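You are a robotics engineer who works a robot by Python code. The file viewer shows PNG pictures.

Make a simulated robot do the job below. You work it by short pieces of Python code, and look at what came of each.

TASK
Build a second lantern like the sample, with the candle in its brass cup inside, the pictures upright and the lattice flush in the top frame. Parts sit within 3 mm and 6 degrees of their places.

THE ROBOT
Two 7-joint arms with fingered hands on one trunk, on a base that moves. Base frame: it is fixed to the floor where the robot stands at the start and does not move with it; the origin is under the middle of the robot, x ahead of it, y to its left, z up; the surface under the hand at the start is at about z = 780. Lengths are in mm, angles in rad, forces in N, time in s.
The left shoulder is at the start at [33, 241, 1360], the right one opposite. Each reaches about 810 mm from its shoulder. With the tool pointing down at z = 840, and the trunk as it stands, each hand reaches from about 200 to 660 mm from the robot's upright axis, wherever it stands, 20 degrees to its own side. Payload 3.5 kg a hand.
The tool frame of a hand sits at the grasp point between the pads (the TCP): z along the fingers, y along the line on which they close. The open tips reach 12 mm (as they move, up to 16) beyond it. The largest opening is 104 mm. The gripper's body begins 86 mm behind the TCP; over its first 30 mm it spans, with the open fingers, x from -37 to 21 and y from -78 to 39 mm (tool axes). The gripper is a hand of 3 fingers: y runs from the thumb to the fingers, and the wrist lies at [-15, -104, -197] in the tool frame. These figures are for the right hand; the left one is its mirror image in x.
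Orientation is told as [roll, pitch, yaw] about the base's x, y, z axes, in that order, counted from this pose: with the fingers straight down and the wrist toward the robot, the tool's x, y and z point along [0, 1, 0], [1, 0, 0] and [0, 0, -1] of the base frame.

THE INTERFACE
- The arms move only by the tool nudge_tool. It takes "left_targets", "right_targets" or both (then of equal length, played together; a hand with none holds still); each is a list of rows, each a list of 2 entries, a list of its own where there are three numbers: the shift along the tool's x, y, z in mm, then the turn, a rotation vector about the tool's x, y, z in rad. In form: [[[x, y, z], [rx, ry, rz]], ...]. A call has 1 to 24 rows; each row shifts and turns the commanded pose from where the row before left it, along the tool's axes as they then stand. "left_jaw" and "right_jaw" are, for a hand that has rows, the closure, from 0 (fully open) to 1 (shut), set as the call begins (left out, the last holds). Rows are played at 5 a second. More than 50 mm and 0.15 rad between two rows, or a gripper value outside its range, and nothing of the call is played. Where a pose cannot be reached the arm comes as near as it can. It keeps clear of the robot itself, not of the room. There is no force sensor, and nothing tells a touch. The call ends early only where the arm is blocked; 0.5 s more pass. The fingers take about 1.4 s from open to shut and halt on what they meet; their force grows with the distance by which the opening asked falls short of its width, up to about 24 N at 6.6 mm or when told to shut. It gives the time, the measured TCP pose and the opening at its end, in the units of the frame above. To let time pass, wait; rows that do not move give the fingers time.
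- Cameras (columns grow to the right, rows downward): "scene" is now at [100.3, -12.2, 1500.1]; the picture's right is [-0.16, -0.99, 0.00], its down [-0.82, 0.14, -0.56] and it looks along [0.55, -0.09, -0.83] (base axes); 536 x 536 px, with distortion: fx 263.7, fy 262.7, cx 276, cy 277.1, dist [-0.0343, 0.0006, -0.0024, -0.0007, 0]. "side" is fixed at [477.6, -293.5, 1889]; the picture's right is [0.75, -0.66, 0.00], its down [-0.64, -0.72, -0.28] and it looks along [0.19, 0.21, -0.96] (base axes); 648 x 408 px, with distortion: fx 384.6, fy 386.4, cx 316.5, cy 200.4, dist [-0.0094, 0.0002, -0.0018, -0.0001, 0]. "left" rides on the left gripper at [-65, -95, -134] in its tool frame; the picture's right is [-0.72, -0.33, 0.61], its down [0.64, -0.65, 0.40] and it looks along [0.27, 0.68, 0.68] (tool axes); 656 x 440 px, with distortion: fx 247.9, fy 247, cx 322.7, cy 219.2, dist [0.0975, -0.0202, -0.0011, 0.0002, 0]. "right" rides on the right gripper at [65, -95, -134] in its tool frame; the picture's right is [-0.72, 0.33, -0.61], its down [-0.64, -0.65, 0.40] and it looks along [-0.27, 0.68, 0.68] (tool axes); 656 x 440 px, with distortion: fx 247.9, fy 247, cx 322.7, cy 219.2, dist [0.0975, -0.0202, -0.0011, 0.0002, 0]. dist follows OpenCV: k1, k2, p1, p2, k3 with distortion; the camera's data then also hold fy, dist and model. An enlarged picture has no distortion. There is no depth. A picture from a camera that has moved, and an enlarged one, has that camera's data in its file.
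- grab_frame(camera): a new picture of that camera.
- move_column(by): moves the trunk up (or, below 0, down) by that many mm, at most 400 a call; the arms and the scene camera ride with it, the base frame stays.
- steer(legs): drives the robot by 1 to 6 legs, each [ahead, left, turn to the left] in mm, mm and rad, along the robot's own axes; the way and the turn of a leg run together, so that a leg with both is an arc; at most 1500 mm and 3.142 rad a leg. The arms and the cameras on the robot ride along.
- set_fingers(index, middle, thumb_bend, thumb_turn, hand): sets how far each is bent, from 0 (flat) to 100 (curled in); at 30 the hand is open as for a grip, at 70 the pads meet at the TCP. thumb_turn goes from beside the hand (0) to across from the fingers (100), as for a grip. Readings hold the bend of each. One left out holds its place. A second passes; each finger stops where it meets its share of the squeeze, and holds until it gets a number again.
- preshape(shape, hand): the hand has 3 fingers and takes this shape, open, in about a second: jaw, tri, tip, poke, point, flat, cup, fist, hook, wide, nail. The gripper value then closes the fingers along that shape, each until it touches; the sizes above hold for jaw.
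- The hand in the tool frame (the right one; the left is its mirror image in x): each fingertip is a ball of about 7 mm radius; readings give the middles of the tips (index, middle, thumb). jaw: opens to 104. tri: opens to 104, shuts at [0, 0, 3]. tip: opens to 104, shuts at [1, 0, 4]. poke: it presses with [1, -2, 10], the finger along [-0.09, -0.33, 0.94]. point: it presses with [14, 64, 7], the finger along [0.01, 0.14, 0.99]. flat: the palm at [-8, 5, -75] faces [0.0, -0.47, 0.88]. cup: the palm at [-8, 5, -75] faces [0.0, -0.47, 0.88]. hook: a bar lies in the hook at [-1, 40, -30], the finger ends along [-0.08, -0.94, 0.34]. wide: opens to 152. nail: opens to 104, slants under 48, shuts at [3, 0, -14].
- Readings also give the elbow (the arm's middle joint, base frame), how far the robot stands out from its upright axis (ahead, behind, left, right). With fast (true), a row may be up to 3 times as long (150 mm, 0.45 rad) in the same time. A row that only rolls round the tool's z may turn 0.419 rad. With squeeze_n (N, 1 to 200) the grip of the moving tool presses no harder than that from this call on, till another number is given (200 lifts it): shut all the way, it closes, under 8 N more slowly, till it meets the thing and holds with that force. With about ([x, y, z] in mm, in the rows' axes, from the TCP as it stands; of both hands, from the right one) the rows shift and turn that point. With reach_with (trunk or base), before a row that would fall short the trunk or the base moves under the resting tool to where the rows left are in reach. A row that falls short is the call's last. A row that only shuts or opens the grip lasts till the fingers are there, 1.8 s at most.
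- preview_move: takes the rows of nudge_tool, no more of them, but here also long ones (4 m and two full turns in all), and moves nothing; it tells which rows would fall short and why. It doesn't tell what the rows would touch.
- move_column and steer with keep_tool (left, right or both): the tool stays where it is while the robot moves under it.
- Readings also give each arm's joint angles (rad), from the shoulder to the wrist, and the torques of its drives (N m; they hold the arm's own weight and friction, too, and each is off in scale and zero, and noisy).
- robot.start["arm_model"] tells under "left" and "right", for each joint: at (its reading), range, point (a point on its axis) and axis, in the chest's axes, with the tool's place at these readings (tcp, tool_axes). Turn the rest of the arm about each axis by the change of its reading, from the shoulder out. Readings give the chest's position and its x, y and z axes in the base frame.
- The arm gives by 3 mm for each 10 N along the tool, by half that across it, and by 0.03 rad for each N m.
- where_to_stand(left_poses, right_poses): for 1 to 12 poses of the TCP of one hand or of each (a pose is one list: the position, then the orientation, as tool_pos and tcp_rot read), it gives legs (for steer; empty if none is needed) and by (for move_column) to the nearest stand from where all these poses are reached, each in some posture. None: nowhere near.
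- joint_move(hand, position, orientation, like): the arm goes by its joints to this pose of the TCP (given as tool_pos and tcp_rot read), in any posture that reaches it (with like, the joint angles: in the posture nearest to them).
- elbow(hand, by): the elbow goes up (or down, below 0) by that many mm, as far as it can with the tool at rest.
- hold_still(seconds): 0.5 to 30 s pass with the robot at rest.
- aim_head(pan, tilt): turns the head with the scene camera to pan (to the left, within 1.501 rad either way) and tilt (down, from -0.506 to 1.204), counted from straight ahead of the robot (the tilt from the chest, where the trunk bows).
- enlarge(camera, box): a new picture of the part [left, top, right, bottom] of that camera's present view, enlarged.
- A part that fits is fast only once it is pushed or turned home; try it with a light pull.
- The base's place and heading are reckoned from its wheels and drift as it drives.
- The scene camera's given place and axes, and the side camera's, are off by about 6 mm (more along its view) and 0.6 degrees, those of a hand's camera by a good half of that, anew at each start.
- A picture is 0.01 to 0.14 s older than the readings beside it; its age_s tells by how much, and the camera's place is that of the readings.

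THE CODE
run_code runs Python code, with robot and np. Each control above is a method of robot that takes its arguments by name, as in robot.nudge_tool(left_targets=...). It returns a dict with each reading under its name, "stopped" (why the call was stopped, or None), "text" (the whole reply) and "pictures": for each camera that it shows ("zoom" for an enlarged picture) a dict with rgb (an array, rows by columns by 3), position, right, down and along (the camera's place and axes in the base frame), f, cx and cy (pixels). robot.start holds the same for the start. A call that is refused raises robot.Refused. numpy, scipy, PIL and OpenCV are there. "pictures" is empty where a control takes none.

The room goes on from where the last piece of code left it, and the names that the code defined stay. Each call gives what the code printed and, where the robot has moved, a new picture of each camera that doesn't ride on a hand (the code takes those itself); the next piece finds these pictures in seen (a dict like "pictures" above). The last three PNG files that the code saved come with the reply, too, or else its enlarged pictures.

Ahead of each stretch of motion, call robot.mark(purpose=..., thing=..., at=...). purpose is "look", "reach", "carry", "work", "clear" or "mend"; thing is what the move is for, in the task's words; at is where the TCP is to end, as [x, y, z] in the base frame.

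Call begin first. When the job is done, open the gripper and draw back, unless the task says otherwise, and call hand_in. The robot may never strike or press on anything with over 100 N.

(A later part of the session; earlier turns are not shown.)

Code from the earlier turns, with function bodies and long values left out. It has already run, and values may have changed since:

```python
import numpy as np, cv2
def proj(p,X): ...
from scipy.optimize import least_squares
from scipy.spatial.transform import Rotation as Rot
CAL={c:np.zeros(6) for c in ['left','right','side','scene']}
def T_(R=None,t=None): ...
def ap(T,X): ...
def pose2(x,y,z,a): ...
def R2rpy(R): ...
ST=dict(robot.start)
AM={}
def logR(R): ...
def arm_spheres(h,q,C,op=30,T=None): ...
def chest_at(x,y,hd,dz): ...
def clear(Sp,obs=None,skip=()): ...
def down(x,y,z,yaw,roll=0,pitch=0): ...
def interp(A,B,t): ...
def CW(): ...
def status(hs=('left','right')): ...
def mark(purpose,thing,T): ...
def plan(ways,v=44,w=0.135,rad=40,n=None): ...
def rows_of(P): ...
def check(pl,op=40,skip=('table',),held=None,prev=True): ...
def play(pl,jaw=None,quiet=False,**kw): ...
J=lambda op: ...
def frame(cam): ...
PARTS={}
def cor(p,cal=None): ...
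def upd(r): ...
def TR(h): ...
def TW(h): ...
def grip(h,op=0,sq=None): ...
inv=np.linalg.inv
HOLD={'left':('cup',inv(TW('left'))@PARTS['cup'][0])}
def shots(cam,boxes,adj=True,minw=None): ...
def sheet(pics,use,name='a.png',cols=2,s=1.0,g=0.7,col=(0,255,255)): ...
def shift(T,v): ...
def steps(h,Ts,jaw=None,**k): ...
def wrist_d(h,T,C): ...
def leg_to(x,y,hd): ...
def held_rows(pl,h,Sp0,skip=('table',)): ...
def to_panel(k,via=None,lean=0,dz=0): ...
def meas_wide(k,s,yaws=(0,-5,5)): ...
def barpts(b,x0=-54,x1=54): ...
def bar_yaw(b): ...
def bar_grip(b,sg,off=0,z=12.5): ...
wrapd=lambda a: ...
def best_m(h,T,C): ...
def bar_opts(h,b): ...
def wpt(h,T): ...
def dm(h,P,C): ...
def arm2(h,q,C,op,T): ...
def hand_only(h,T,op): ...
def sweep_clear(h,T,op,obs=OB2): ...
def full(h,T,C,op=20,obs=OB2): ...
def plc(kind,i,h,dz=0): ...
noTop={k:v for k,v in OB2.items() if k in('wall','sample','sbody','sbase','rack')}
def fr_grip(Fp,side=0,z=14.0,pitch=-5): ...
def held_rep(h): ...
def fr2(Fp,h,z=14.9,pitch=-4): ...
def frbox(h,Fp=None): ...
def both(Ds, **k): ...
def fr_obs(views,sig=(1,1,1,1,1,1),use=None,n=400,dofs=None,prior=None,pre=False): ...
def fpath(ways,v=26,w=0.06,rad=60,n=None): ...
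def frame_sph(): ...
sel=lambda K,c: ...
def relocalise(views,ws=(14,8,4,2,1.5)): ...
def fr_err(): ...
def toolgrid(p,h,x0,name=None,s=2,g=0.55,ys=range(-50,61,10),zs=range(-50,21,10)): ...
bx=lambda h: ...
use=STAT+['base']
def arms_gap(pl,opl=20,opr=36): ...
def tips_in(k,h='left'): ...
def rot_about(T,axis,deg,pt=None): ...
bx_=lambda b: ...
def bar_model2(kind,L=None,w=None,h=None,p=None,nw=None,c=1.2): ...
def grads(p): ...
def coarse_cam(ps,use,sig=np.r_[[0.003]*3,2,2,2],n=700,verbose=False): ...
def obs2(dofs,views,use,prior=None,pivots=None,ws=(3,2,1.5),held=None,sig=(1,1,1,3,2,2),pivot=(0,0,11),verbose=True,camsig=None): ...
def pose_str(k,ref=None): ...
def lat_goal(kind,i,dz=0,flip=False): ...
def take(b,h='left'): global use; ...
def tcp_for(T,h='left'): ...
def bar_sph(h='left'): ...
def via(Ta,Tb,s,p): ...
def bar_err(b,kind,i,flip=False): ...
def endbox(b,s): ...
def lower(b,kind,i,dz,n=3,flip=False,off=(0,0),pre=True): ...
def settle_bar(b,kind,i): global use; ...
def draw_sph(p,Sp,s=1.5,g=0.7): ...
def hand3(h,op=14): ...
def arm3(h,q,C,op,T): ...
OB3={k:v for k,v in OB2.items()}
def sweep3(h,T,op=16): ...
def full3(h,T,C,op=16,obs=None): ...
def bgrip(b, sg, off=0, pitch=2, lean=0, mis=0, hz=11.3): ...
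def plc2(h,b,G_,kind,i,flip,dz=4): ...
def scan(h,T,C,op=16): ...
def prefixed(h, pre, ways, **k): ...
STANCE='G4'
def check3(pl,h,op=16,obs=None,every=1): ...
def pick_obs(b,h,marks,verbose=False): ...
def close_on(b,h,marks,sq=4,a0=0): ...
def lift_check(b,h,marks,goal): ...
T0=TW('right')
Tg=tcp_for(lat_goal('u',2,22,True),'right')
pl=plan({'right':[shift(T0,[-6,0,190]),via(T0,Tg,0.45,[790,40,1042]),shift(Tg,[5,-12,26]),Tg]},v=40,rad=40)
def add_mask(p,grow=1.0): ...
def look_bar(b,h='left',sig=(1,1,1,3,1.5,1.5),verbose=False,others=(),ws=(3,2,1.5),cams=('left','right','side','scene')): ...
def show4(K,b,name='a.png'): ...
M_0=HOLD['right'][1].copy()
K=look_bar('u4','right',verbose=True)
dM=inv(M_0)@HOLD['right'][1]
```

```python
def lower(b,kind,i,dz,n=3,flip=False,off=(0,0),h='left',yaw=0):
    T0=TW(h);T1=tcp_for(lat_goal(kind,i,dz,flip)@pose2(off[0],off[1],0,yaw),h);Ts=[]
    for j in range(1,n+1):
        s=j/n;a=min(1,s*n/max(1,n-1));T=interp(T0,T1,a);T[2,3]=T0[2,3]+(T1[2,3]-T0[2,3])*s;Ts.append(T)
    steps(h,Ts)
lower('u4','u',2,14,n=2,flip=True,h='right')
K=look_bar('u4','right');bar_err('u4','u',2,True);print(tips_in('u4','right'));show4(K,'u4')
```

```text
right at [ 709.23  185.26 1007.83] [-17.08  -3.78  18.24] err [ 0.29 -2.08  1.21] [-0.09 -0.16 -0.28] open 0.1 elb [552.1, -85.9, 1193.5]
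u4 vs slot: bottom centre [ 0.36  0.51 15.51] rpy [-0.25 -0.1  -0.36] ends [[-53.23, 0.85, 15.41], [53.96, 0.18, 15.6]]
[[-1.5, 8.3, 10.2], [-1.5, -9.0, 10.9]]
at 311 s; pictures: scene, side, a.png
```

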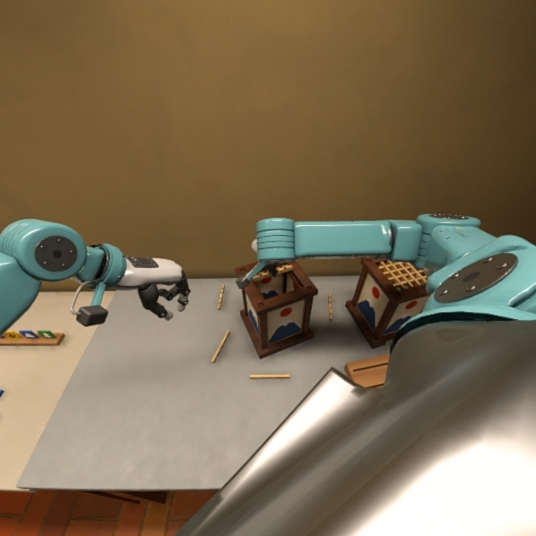

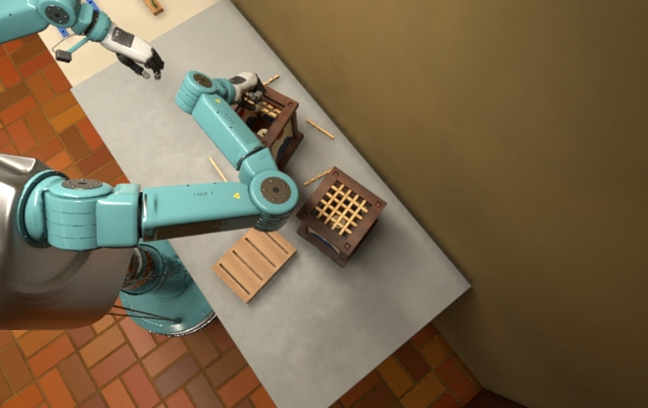

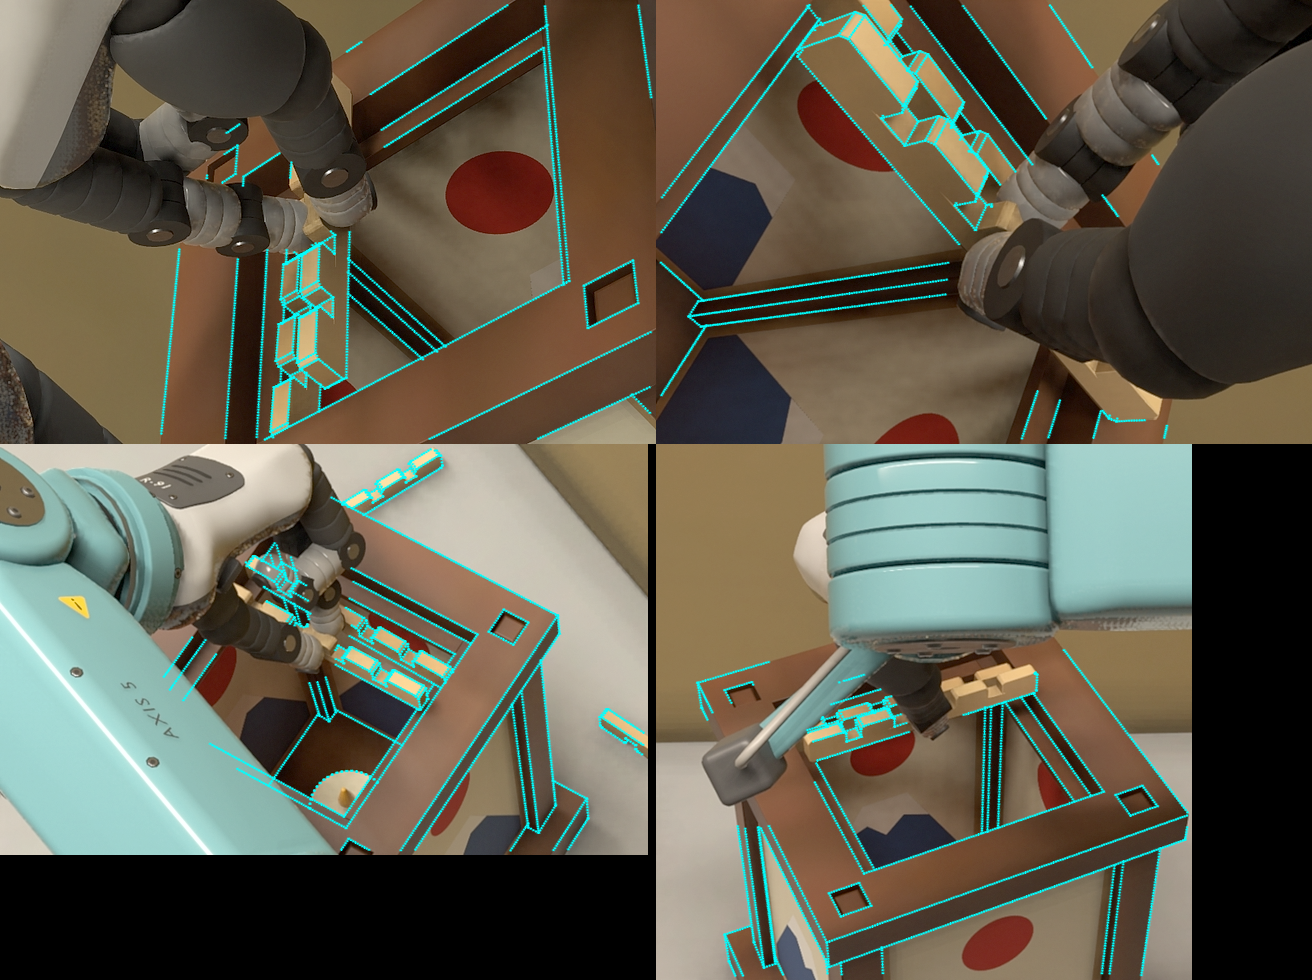

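```python
lower('u4','u',2,6.3,n=3,flip=True,h='right',off=(0.15,0.2))
K=look_bar('u4','right',sig=(1,1,1,3,2.5,2),others=['u2']);bar_err('u4','u',2,True);bar_err('u2','u',3);print(tips_in('u4','right'));show4(K,'u4')
```

```text
right at [705.24 186.67 996.83] [-16.68  -4.01  18.76] err [-4.09 -0.57 -2.04] [0.31 0.05 0.13] open 0.1 elb [553.5, -87.5, 1191.9]
u4 vs slot: bottom centre [-0.59 -1.05  5.99] rpy [-0.05  0.53  0.25] ends [[-54.19, -1.29, 6.48], [53.0, -0.82, 5.49]]
u2 vs slot: bottom centre [ 0.3  -0.06  0.  ] rpy [ 0.    0.   -1.74] ends [[-53.27, 1.57, 0.0], [53.87, -1.69, 0.0]]
[[-1.5, 8.3, 10.3], [-1.5, -9.0, 11.0]]
at 312 s; pictures: scene, side, a.png
```

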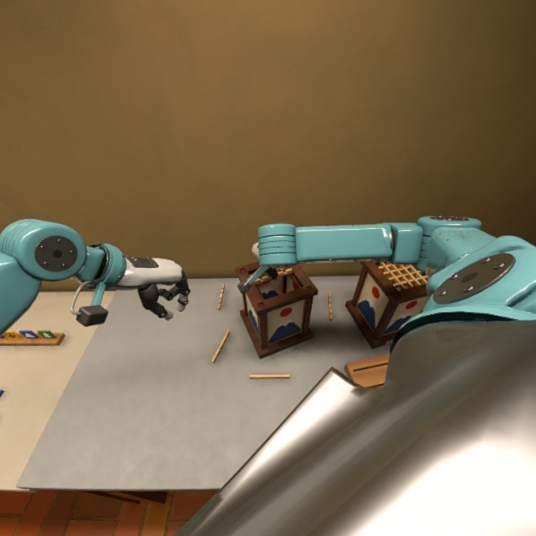

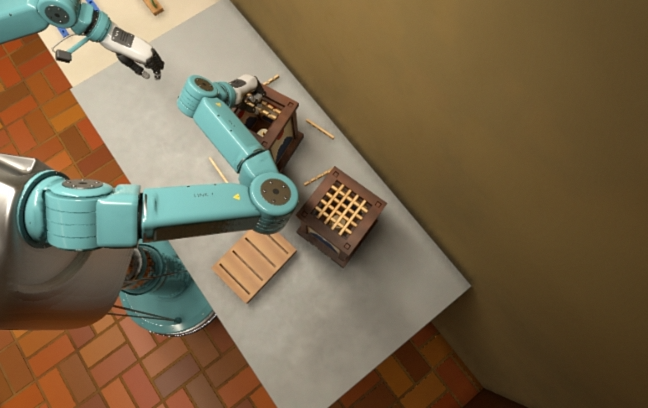

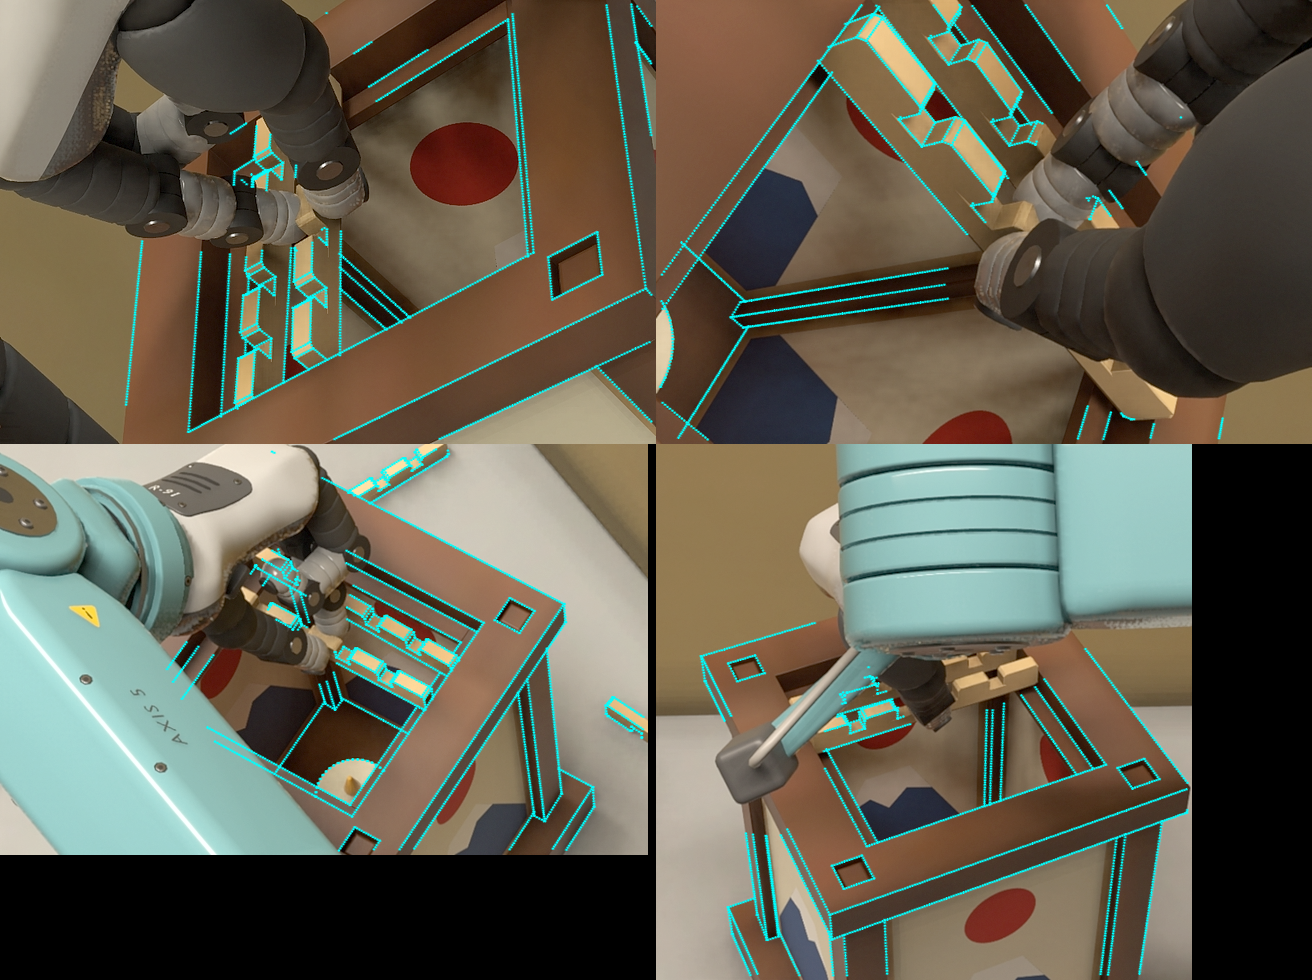

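```python
Rg=lat_goal('u',2,0,True)[:3,:3];T0=TW('right');steps('right',[shift(T0,Rg@[0.5,1.1,0])])
K=look_bar('u4','right',sig=(1,1,1,3,2,2));M=bar_err('u4','u',2,True)
def let_go(b,h,kind,i,flip,op=8,others=()):
    mark('clear','lattice bar',shift(TW(h),[0,0,40]))
    upd(robot.nudge_tool(**{h+'_targets':[[[0,0,0],[0,0,0]]],h+'_jaw':J(op)}));print(ST[h+'_fingertips'],ST[h+'_bend'],ST[h+'_opening'],ST['time_s'])
    HOLD.pop(h,None);P=PARTS[b][0];PARTS[b][0]=pose2(P[0,3],P[1,3],lat_goal(kind,i)[2,3],bar_yaw(b))
    K=look_bar(b,h,sig=(0.7,1.5,2.5,4,1.5,2.5),others=others);bar_err(b,kind,i,flip);print(tips_in(b,h));return K
if abs(M[1,3])<0.7 and abs(np.degrees(np.arctan2(M[1,0],M[0,0])))<1:
    K=let_go('u4','right','u',2,True,others=['u2']);bar_err('u2','u',3)
show4(K,'u4')
```

```text
right at [709.34 186.95 998.03] [-16.68  -4.01  18.76] err [ 0.18 -0.34 -0.61] [-0.05 -0.11 -0.01] open 0.1 elb [552.8, -84.4, 1194.5]
u4 vs slot: bottom centre [-0.48  0.76  5.71] rpy [-0.47  0.4   0.05] ends [[-54.08, 0.7, 6.09], [53.11, 0.81, 5.33]]
at 312 s; pictures: scene, side, a.png
```

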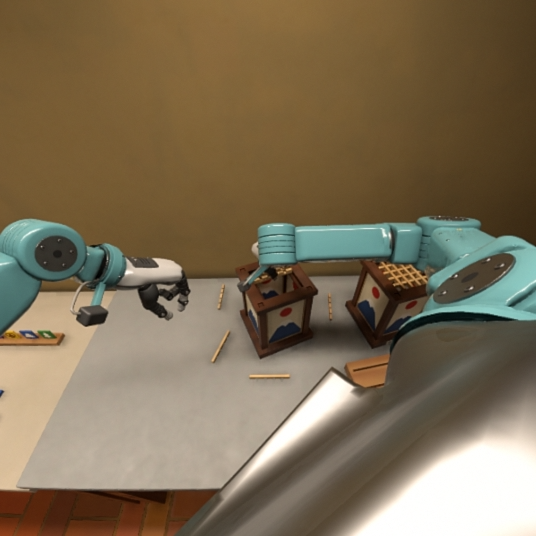

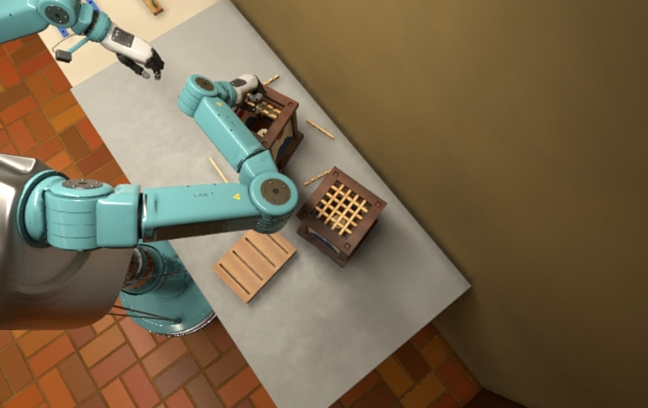

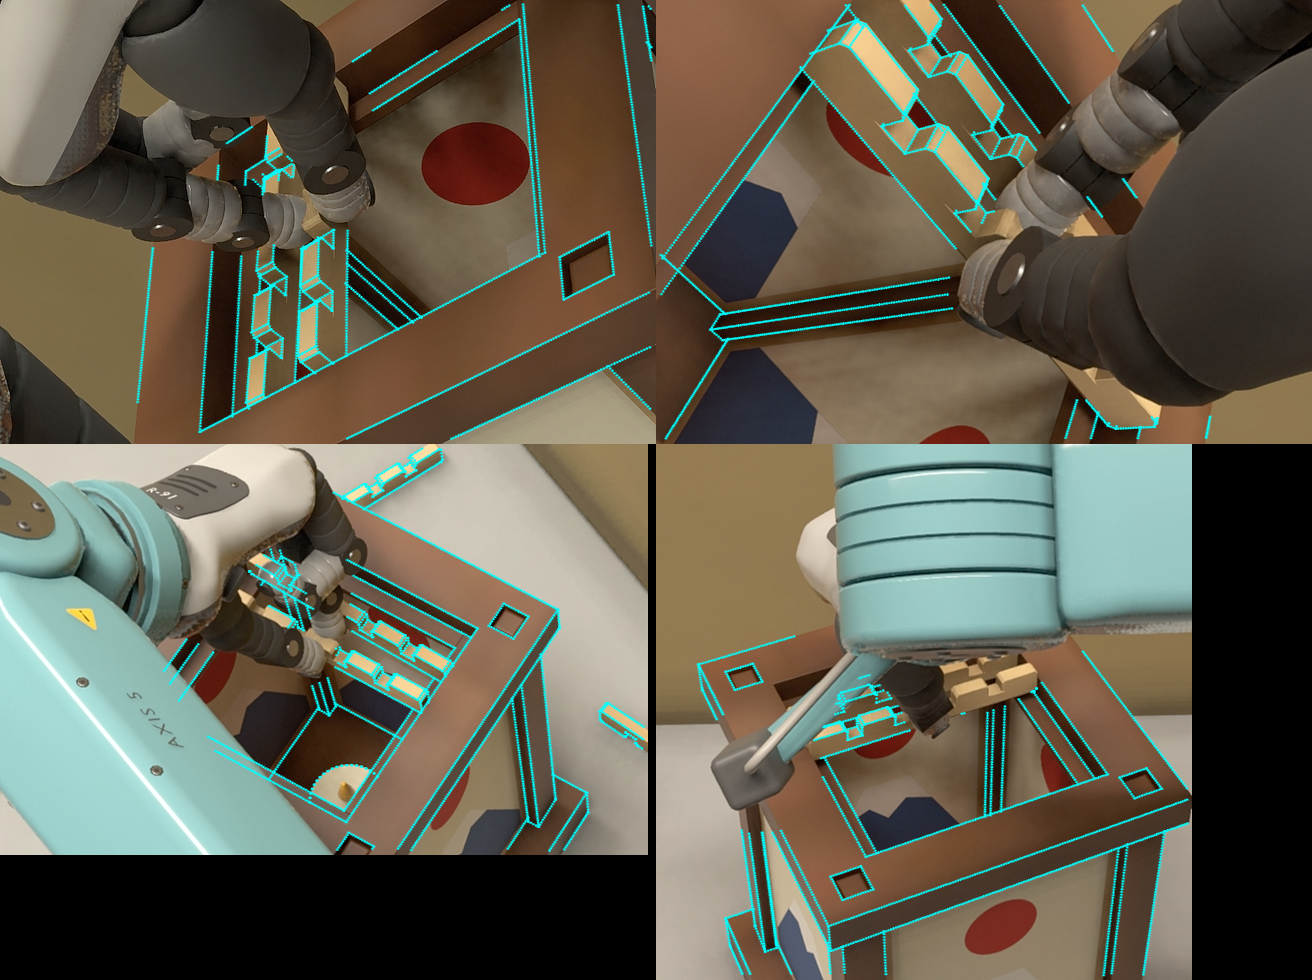

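```python
T0=TW('right');steps('right',[shift(T0,Rg@[0.3,-0.55,0.3])])
K=look_bar('u4','right',sig=(1,1,1,3,2,2));M=bar_err('u4','u',2,True)
if -0.7<M[1,3]<0.9 and abs(np.degrees(np.arctan2(M[1,0],M[0,0])))<1:
    K=let_go('u4','right','u',2,True,others=['u2']);bar_err('u2','u',3)
show4(K,'u4')
```

```text
right at [708.84 186.76 998.23] [-16.68  -4.01  18.76] err [-0.5  -0.72 -0.39] [-0.06 -0.11  0.02] open 0.1 elb [549.0, -85.8, 1192.0]
u4 vs slot: bottom centre [-0.12 -0.1   6.03] rpy [-0.1   0.24  0.17] ends [[-53.71, -0.26, 6.26], [53.48, 0.06, 5.81]]
[[1.6, 11.3, 4.4], [-9.8, -4.6, -50.4], [0.7, -11.3, 2.6]] [66.0, 95.0, 68.0, 100.0] 7.9 313.9
u4 vs slot: bottom centre [-0.23 -0.68  0.11] rpy [0.26 0.45 1.55] ends [[-53.8, -2.12, 0.53], [53.34, 0.77, -0.3]]
[[-1.7, 11.7, 16.7], [-1.6, -11.0, 17.2]]
u2 vs slot: bottom centre [ 0.3  -0.02  0.  ] rpy [ 0.    0.   -1.72] ends [[-53.27, 1.59, 0.0], [53.87, -1.63, 0.0]]
at 314 s; pictures: scene, side, a.png
```

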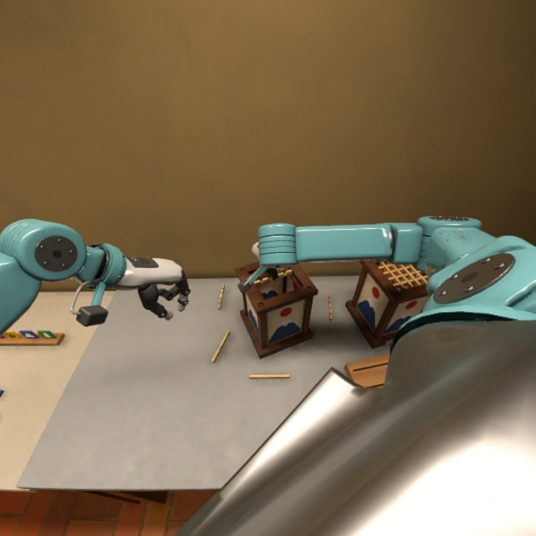

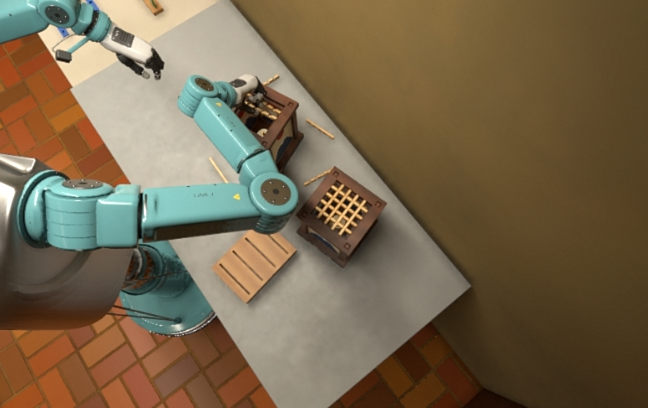

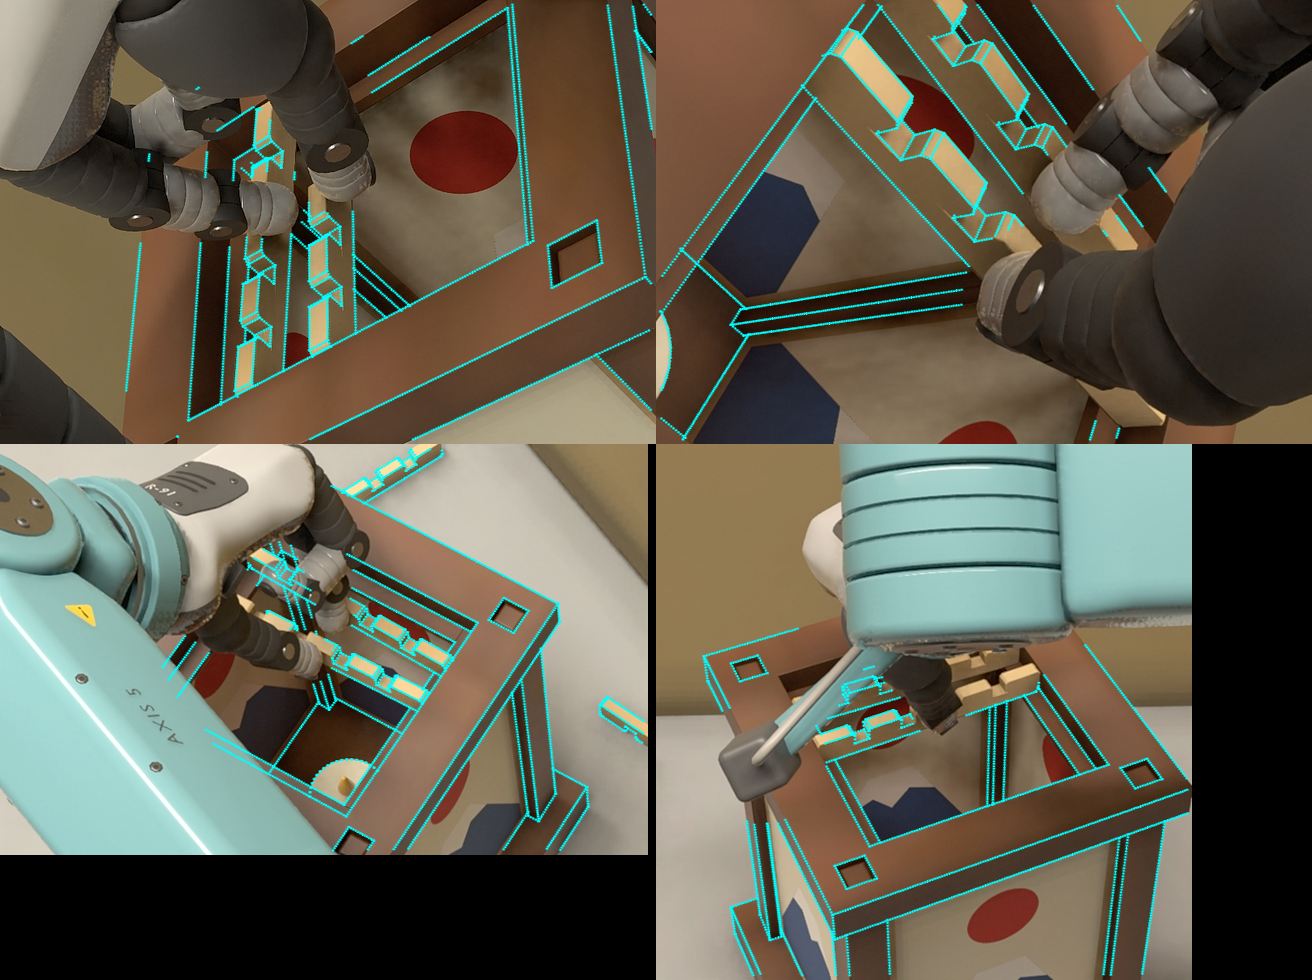

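```python
settle_bar('u4','u',2)
def plc3(G_,b,kind,i,flip=False,dz=6):
    # hand pose at the slot; the bar aligns itself with the pinch, so the pitch goes to about -3
    return lat_goal(kind,i,dz,flip)@inv(PARTS[b][0])@G_
G1=bgrip('u1',-1,0,4,0,hz=11.3);P1_=plc3(bgrip('u1',-1,0,-3,0),'u1','u',1)
for st in [(120,170,-35),(122,200,-30),(124,220,-25),(120,170,-30)]:
    for dz in (-250,-290):
        C=chest_at(st[0]-2,st[1],st[2],dz);print(st,dz,'u1',full3('left',G1,C)[1],'| place',full3('left',P1_,C,obs=noTop)[1])
G3=bgrip('u3',-1,22,7,12,3);G3c=bgrip('u3',-1,3,8,16,6);Gd2=bgrip('d2',1,0,4,14,3)
print(sweep3('left',G3),sweep3('left',G3c),sweep3('left',Gd2))
for st in [(101,-85,-46),(103,-60,-47),(100,-110,-42)]:
    for dz in (-200,-250):
        C=chest_at(st[0]-2,st[1],st[2],dz);print(st,dz,'u3',full3('left',G3c,C)[1],'| pl',full3('left',plc3(bgrip('u3',-1,3,-3,16),'u3','u',0),C,obs=noTop)[1][:16],'| d2',full3('left',Gd2,C)[1],'| d1',full3('left',bgrip('d1',-1,0,4,0),C)[1][:30])
```

```text
(120, 170, -35) -250 u1 m0.61(j6) b275 c52(wall,0) d542 ez1045 | place m0.19(j4) b112 c283(sample,2) d284 ez1202
(120, 170, -35) -290 u1 m0.58(j6) b284 c50(wall,0) d528 ez1023 | place m0.19(j6) b116 c282(sample,2) d287 ez1182
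(122, 200, -30) -250 u1 m0.59(j6) b254 c50(wall,0) d542 ez1028 | place m0.33(j4) b121 c284(sample,2) d320 ez1239
(122, 200, -30) -290 u1 m0.54(j6) b264 c48(wall,0) d526 ez1003 | place m0.29(j6) b122 c283(sample,2) d322 ez1210
(124, 220, -25) -250 u1 m0.57(j6) b233 c49(wall,0) d549 ez1021 | place m0.43(j3) b123 c284(sample,2) d353 ez1260
(124, 220, -25) -290 u1 m0.52(j6) b243 c48(wall,0) d532 ez993 | place m0.34(j1) b126 c283(sample,2) d354 ez1233
(120, 170, -30) -250 u1 m0.55(j6) b257 c51(wall,0) d550 ez1031 | place m0.27(j4) b115 c283(sample,2) d304 ez1213
(120, 170, -30) -290 u1 m0.50(j6) b267 c50(wall,0) d534 ez1006 | place m0.26(j6) b118 c282(sample,2) d307 ez1197
(14.2, 'sbase', 11) (8.2, 'sample', 13) (11.6, 'wall', 13)
(101, -85, -46) -200 u3 m0.28(j3) b281 c23(top,5) d525 ez1137 | pl m-0.03(j2) b175  | d2 m0.14(j3) b294 c9(top,4) d474 ez1145 | d1 m0.50(j6) b297 c72(top,8) d564
(101, -85, -46) -250 u3 m0.15(j3) b292 c10(top,6) d503 ez1103 | pl m0.09(j6) b203 c | d2 m0.38(j2) b257 c26(top,2) d450 ez1211 | d1 m0.40(j6) b279 c87(top,9) d553
(103, -60, -47) -200 u3 m0.29(j3) b280 c21(top,5) d521 ez1137 | pl m-0.04(j2) b173  | d2 m0.15(j3) b293 c8(top,4) d469 ez1146 | d1 m0.60(j6) b298 c82(top,7) d547
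(103, -60, -47) -250 u3 m0.16(j3) b291 c9(top,5) d498 ez1104 | pl m0.08(j2) b202 c | d2 m0.41(j2) b260 c26(top,3) d445 ez1207 | d1 m0.44(j6) b269 c99(top,2) d535
(100, -110, -42) -200 u3 m0.34(j5) b273 c22(top,5) d534 ez1128 | pl m0.02(j2) b187 c | d2 m0.66(j6) b137 c15(top,0) d483 ez917 | d1 d575
(100, -110, -42) -250 u3 m0.16(j3) b285 c14(top,6) d511 ez1107 | pl m0.13(j2) b212 c | d2 m0.43(j6) b170 c-1(postNR,8) d458 ez879 | d1 m0.35(j6) b290 c75(top,9) d564
at 314 s; pictures: none, as the robot has not moved
```

```python
for st in [(101,-85,-46),(100,-110,-38),(97,-150,-35),(95,-180,-30),(105,-40,-38)]:
    s=''
    for dz in (0,-100,-200,-300):
        C=chest_at(st[0]-2,st[1],st[2],dz)
        s+='| %d: %s / %s '%(dz,full3('left',plc3(bgrip('u3',-1,3,-3,16),'u3','u',0),C,obs=noTop)[1][:9],full3('left',plc3(bgrip('u3',-1,3,-3,16),'u3','u',1),C,obs=noTop)[1][:9])
    print(st,s)
    for dz in (-170,-210,-250):
        C=chest_at(st[0]-2,st[1],st[2],dz);print('     ',dz,'u3',full3('left',G3c,C)[1],'| d2',full3('left',Gd2,C)[1],'| d1 d%d'%wrist_d('left',bgrip('d1',-1,0,4,0),C),'| dpl',full3('left',plc('d',0,'left'),C,obs=noTop)[1][:9],full3('left',plc('d',3,'left'),C,obs=noTop)[1][:9])
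```

```text
(101, -85, -46) | 0: m0.40(j4) / m0.48(j4) | -100: m0.21(j4) / m0.24(j2) | -200: m-0.03(j2 / m0.01(j2) | -300: m0.15(j2) / m0.18(j2) 
      -170 u3 m0.32(j5) b273 c25(top,5) d541 ez1139 | d2 m0.27(j3) b288 c14(top,4) d490 ez1165 | d1 d573 | dpl m0.38(j2) m0.29(j2)
      -210 u3 m0.29(j3) b284 c20(top,5) d521 ez1130 | d2 m0.17(j3) b295 c7(top,4) d469 ez1135 | d1 d561 | dpl m0.38(j2) m0.31(j2)
      -250 u3 m0.15(j3) b292 c10(top,6) d503 ez1103 | d2 m0.38(j2) b257 c26(top,2) d450 ez1211 | d1 d553 | dpl m0.39(j2) m0.31(j2)
(100, -110, -38) | 0: m0.47(j4) / m0.47(j7) | -100: m0.26(j4) / m0.34(j4) | -200: m0.12(j2) / m0.18(j2) | -300: m0.27(j2) / m0.30(j2) 
      -170 u3 m0.34(j5) b250 c24(top,5) d557 ez1124 | d2 m0.64(j2) b125 c15(top,0) d506 ez956 | d1 d580 | dpl m0.48(j5) m0.45(j5)
      -210 u3 m0.30(j5) b263 c21(top,5) d536 ez1124 | d2 m0.64(j6) b133 c15(top,0) d484 ez913 | d1 d567 | dpl m0.49(j5) m0.46(j2)
      -250 u3 m0.26(j3) b272 c13(top,6) d517 ez1105 | d2 m0.49(j6) b146 c15(top,0) d464 ez876 | d1 d556 | dpl m0.47(j2) m0.45(j2)
(97, -150, -35) | 0: m0.49(j7) / m0.56(j7) | -100: m0.37(j4) / m0.41(j2) | -200: m0.17(j2) / m0.23(j2) | -300: m0.29(j2) / m0.34(j2) 
      -170 u3 m0.38(j5) b242 c27(top,6) d569 ez1111 | d2 m0.26(j3) b266 c17(top,4) d518 ez1158 | d1 d606 | dpl m0.46(j5) m0.56(j5)
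      -210 u3 m0.32(j5) b258 c23(top,6) d548 ez1114 | d2 m0.68(j6) b143 c15(top,0) d496 ez922 | d1 d593 | dpl m0.48(j5) m0.46(j5)
      -250 u3 m0.25(j3) b267 c17(top,6) d530 ez1104 | d2 m0.51(j6) b161 c15(top,0) d477 ez885 | d1 d583 | dpl m0.50(j5) m0.48(j5)
(95, -180, -30) | 0: m0.67(j7) / m0.76(j4) | -100: m0.45(j2) / m0.50(j2) | -200: m0.29(j2) / m0.36(j2) | -300: m0.38(j2) / m0.43(j2) 
      -170 u3 d585 | d2 m0.26(j3) b253 c19(top,4) d534 ez1152 | d1 d625 | dpl m0.50(j5) m0.54(j5)
      -210 u3 m0.33(j5) b242 c24(top,6) d564 ez1100 | d2 m0.73(j6) b149 c15(top,0) d512 ez934 | d1 d611 | dpl m0.52(j5) m0.48(j5)
      -250 u3 m0.33(j3) b253 c18(top,6) d545 ez1096 | d2 m0.56(j6) b163 c15(top,0) d492 ez896 | d1 d601 | dpl m0.54(j5) m0.48(j6)
(105, -40, -38) | 0: m0.36(j4) / m0.43(j4) | -100: m0.12(j4) / m0.20(j4) | -200: m0.02(j4) / m0.11(j4) | -300: m0.10(j4) / m0.17(j4) 
      -170 u3 m0.29(j5) b238 c19(top,5) d553 ez1128 | d2 m0.42(j2) b106 c15(top,0) d503 ez972 | d1 d531 | dpl m0.56(j5) m0.48(j2)
      -210 u3 m0.22(j5) b248 c18(top,5) d531 ez1131 | d2 m0.47(j2) b108 c15(top,0) d479 ez921 | d1 d516 | dpl m0.54(j2) m0.46(j2)
      -250 u3 m0.17(j3) b256 c12(top,5) d511 ez1116 | d2 m0.51(j6) b119 c15(top,0) d458 ez876 | d1 d504 | dpl m0.50(j2) m0.45(j2)
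at 314 s; pictures: none, as the robot has not moved
```

```python
TRr=TW('right');Lw=down(545,505,1080,-62);Rp=down(665,245,1072,36)
pl=prefixed('right',[shift(TRr,[0,0,6])],{'right':[shift(TRr,[0,0,55]),Rp],'left':[Lw]},rad=20)
check(pl,op=10,prev=True);arms_gap(pl,10,8)
SU=(123,205,-32)
for hd in (40,20,0,-20,-32): print(hd,full3('left',Lw,chest_at(121,210,hd,-50))[1])
C=chest_at(SU[0]-2,SU[1],SU[2],-225);print(full3('left',G1,C)[1],full3('left',P1_,C,obs=noTop)[1],full3('left',shift(Lw,[0,0,-175]),C)[1])
```

```text
right 7 rows; clear (3.7, 'top', 15, 0) held - ikerr 0.0 margin 0.27 elbow z 1194 [ 0.71  1.23 -0.68  2.23  0.84 -1.34  0.94]
left 7 rows; clear (161.5, 'top', 14, 0) held - ikerr 0.0 margin 0.42 elbow z 1236 [ 1.38  0.1  -1.19  1.    1.69 -1.34 -0.97]
every row is in reach
arm gaps [79, 80, 92, 116, 147, 179, 206, 218]
40 m0.48(j2) b131 c414(wall,0) d535 ez1245
20 m0.69(j6) b201 c409(wall,0) d449 ez1227
0 m0.56(j4) b211 c408(wall,0) d372 ez1264
-20 m0.33(j4) b232 c408(wall,0) d319 ez1191
-32 m0.20(j2) b227 c412(top,18) d309 ez1374
m0.64(j6) b254 c51(wall,0) d548 ez1047 m0.31(j4) b122 c284(sample,1) d315 ez1237 m0.05(j2) b217 c266(top,18) d305 ez1338
at 314 s; pictures: scene, side
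```

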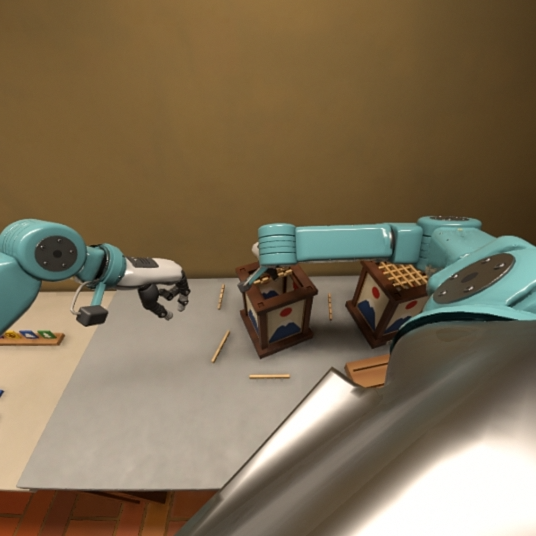

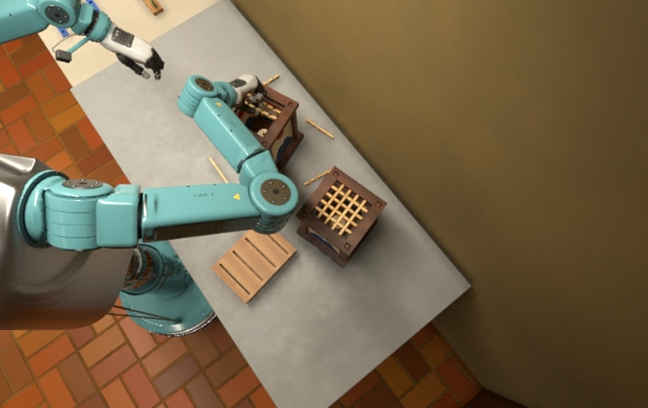

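```python
SU=(124,205,-18);G1=bgrip('u1',-1,-2,6,-11,hz=11.5)
C=chest_at(SU[0]-2,SU[1],SU[2],-230);a_=full3('left',G1,C);print(a_[1],full3('left',plc3(bgrip('u1',-1,-2,-3,-11),'u1','u',1),C,obs=noTop)[1],full3('left',shift(Lw,[0,0,-180]),C)[1])
assert a_[0]>1 and wrist_d('left',G1,C)<560
mark('reach','lattice bar',G1)
play(pl)
Ta={h:TR(h).copy() for h in AM}
r=upd(robot.steer(legs=[leg_to(SU[0]+3,SU[1],SU[2])],keep_tool='left'));print(r['text'][:60],ST['robot x, y, heading'],ST['chest position'])
CAL['G5']=CAL[STANCE].copy();STANCE='G5';status()
Sp=hand3('right');Sp[:,:3]=ap(TW('right'),Sp[:,:3]);print([clear(Sp+[15,0,-dz,0],OB3) for dz in (0,90,180)])
```

```text
m0.80(j6) b222 c91(wall,0) d538 ez1032 m0.43(j3) b127 c253(sample,2) d410 ez1276 m0.24(j4) b228 c316(top,18) d295 ez995
right at [ 664.14  244.43 1072.52] [-0.12  0.11 36.17] err [-0.86 -0.57  0.52] [-0.17  0.02  0.17] open 8.0 elb [555.2, -99.3, 1222.3]
left at [ 545.18  503.26 1078.69] [  0.12  -0.06 -62.14] err [ 0.18 -1.74 -1.31] [-0.   -0.13 -0.14] open 10.6 elb [232.4, 616.3, 1241.1]
time_s: 324.2
left_tool_pos: [546.7, 502.8, 1079.4]
left_tcp [128.9, 205.7, -0.313] [149.3, 199.7, 1310.7]
left [ 545.47  500.76 1079.39] [  0.06  -0.12 -62.09] open 10.6 q [ 0.92  1.96 -1.18  2.16  2.13 -0.68 -0.83] elb [273.8, 717.2, 1375.8]
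right [ 439.9  -234.86 1072.25] [ -0.12  -0.12 -21.64] open 8.0 q [ 0.66  1.21 -0.62  2.24  0.83 -1.36  0.92] elb [91.4, -325.3, 1225.0]
[(158.6, 'sample', 10), (125.6, 'sample', 12), (109.4, 'rack', 0)]
at 324 s; pictures: scene, side
```

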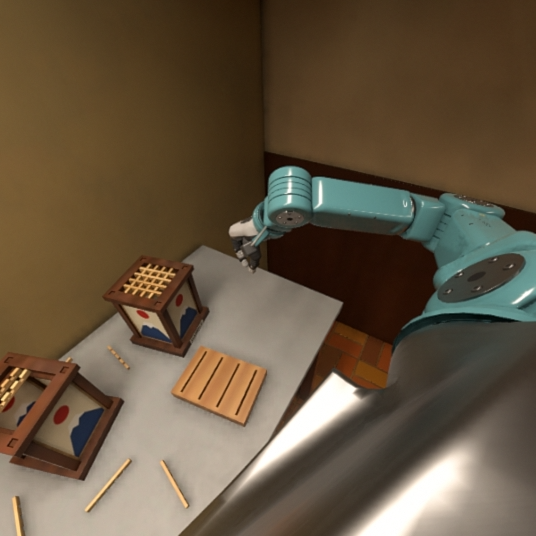

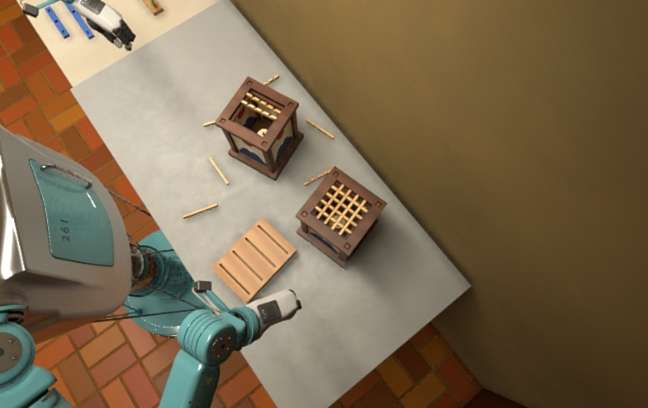

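```python
p=shots('scene',[np.array([[300,-900,0],[600,-900,0]])],adj=False,minw=536)[0];q=cor(p)
f_=frame('scene');qq=cor(f_)
def ray(q,uv):
    s=least_squares(lambda v:(proj(q,[q['position']+1000*(q['along']+v[0]*q['right']+v[1]*q['down'])])[0]-uv),[0,0]);d=q['along']+s.x[0]*q['right']+s.x[1]*q['down'];return d
for uv,z in (((337,320),0),((392,346),0),((343,302),779),((203,245),779)):
    d=ray(qq,np.array(uv,float));print(uv,(qq['position']+d*(z-qq['position'][2])/d[2]).round())
r=upd(robot.move_column(by=-180));print(r['text'][:40],ST['chest position'],ST['trunk travel left (down, up)']);status()
upd(robot.aim_head(pan=0.65,tilt=0.5))
Ks=relocalise({'left':['frame','base','d1','u1'],'right':['sample','rack'],'scene':['base','frame','d1','sample']},ws=(12,7,4,2,1.5))
sheet(Ks,use,'a.png')
```

```text
(337, 320) [  290. -1002.     0.]
(392, 346) [ -81. -958.    0.]
(343, 302) [ 243. -483.  779.]
(203, 245) [ 859. -529.  779.]
time_s: 327.0
left_tool_pos: [546.3, 504 [196.5, 185.7, 1130.4] [-225.0, 529.0]
left [545.09 502.84 899.69] [  0.17  -0.12 -62.14] open 10.6 q [ 1.15  2.13 -1.33  2.27  2.2  -0.67 -0.96] elb [272.3, 695.9, 1210.1]
right [ 439.01 -234.28  893.45] [ -0.18  -0.18 -21.75] open 8.0 q [ 0.47  1.31 -0.33  2.42  0.84 -1.36  0.99] elb [92.6, -341.5, 1053.7]
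  le:1091/1106(0.36) le:899/903(0.31) le:402/414(0.43) le:10/12(0.28)
  left adj [0.17 0.1  0.21] [-0.03  0.51 -0.56] sd [0.34 0.32 0.21 0.14 0.13 0.09]
  ri:752/759(0.28) ri:382/382(0.23)
  right adj [-0.12  0.21  0.2 ] [ 2.55  2.34 -0.34] sd [0.93 0.78 0.53 0.25 0.3  0.1 ]
  sc:1181/1190(0.19) sc:1505/1535(0.26) sc:435/438(0.18) sc:976/984(0.21)
  scene adj [-0.03  0.27  0.14] [-0.11 -0.94  0.75] sd [0.21 0.2  0.15 0.11 0.11 0.09]
left [ 0.02 -0.03 -0.18] [ 0.3  -0.31  2.52] sd [0.15 0.12 0.16]
right [-0.23  0.2  -0.07] [ 0.42 -2.03 -0.7 ] sd [0.16 0.16 0.17]
scene [-0.08 -0.28 -0.11] [ 0.37  7.92 -4.69] sd [0.19 0.2  0.22]
G5 [-0.   -0.   -0.46] [-4.79  1.07 -0.01] rms [0.06 0.07 0.06 0.62 0.68 0.64]
at 329 s; pictures: scene, side, a.png
```

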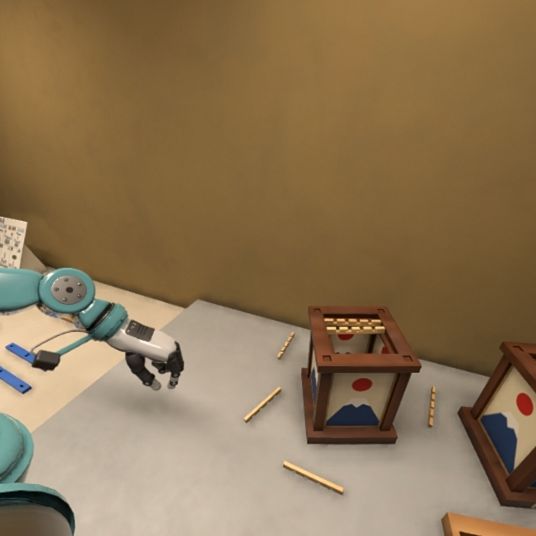

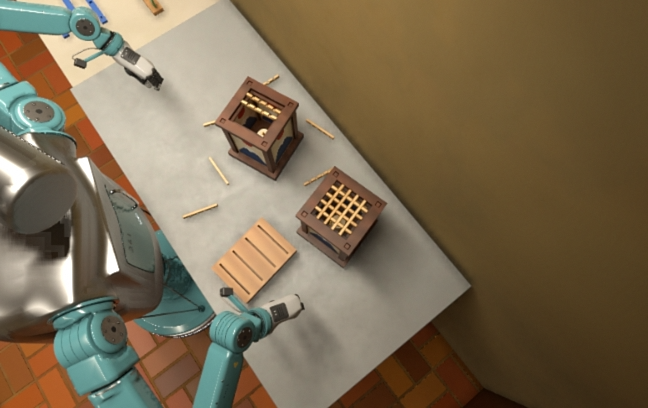

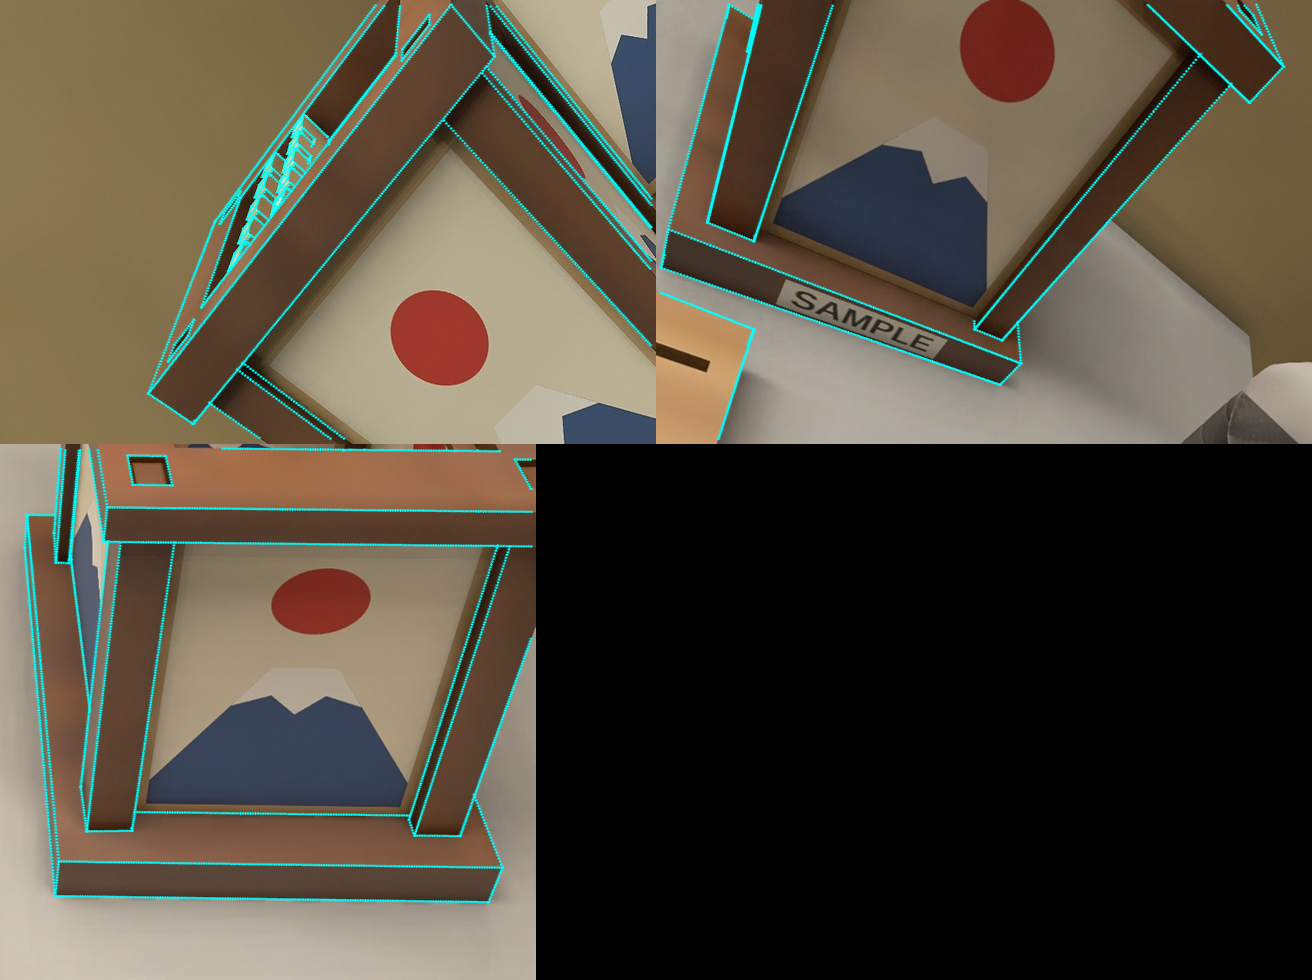

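```python
G1=bgrip('u1',-1,-2,6,-11,hz=11.5);print(wrist_d('left',G1,CW()))
pl=plan({'left':[shift(G1,[-60,40,65]),shift(G1,[0,0,30])]},rad=60);check3(pl,'left',every=2)
pv=robot.preview_move(left_targets=rows_of(pl['left']+[G1]))['text'].split('\n')[0];print(pv)
assert pv.startswith('every')
mark('reach','lattice bar',G1);play(pl,jaw={'left':J(16)},squeeze_n=13)
K=pick_obs('u1','left',['base','frame','d1'],True);sheet(sel(K,'left')[:2]+sel(K,'side')[:1]+sel(K,'scene')[:1],use,'a.png')
```

```text
544.6881334401648
0 [561. 494. 896.] m0.27 e0.0 elb [ 292.  701. 1201.] hand (218.6, 'top', 13) arm (324.3, 'top', 18)
2 [625. 463. 885.] m0.45 e0.0 elb [ 366.  698. 1157.] hand (169.8, 'top', 26) arm (281.5, 'top', 2)
4 [695. 430. 873.] m0.71 e0.0 elb [ 437.  670. 1102.] hand (115.7, 'top', 26) arm (223.5, 'top', 2)
6 [763. 396. 858.] m0.82 e0.0 elb [ 500.  615. 1062.] hand (74.8, 'top', 26) arm (162.5, 'wall', 0)
8 [820. 361. 831.] m0.77 e0.0 elb [ 544.  548. 1044.] hand (62.1, 'postFL', 21) arm (103.8, 'wall', 0)
9 [833. 352. 824.] m0.76 e0.0 elb [ 553.  529. 1042.] hand (65.3, 'postFL', 21) arm (90.7, 'wall', 0)
every row is in reach
left at [834.43 351.77 823.4 ] [ 10.95   5.78 -95.17] err [ 1.58 -0.53 -0.22] [-0.1   0.12  0.01] open 15.1 elb [557.3, 526.7, 1044.2]
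  le:377/389(0.34) le:388/404(0.43) le:1137/1163(0.31) le:449/500(0.19) si:1133/1168(0.23) sc:1010/1040(0.28)
  u1.x=-0.00(0.06)  u1.y=0.02(0.06)  u1.c=-0.09(0.04)
   left adj [ 0.17 -0.06 -0.18] [-0.26  1.15  0.29] sd 0.14
   scene adj [-0.02  0.08  0.01] [-0.11 -1.35  1.03] sd 0.34
TW [835.68 351.9  822.98] TR [834.43 351.77 823.4 ] tips [[1.2, -15.6, 38.5], [-0.1, 14.6, 42.3]] closed [[1.1, -9.9, 39.4], [0.6, 10.4, 42.2]] [63.0, 93.0, 64.0, 100.0] 15.1
at 331 s; pictures: scene, side, a.png
```

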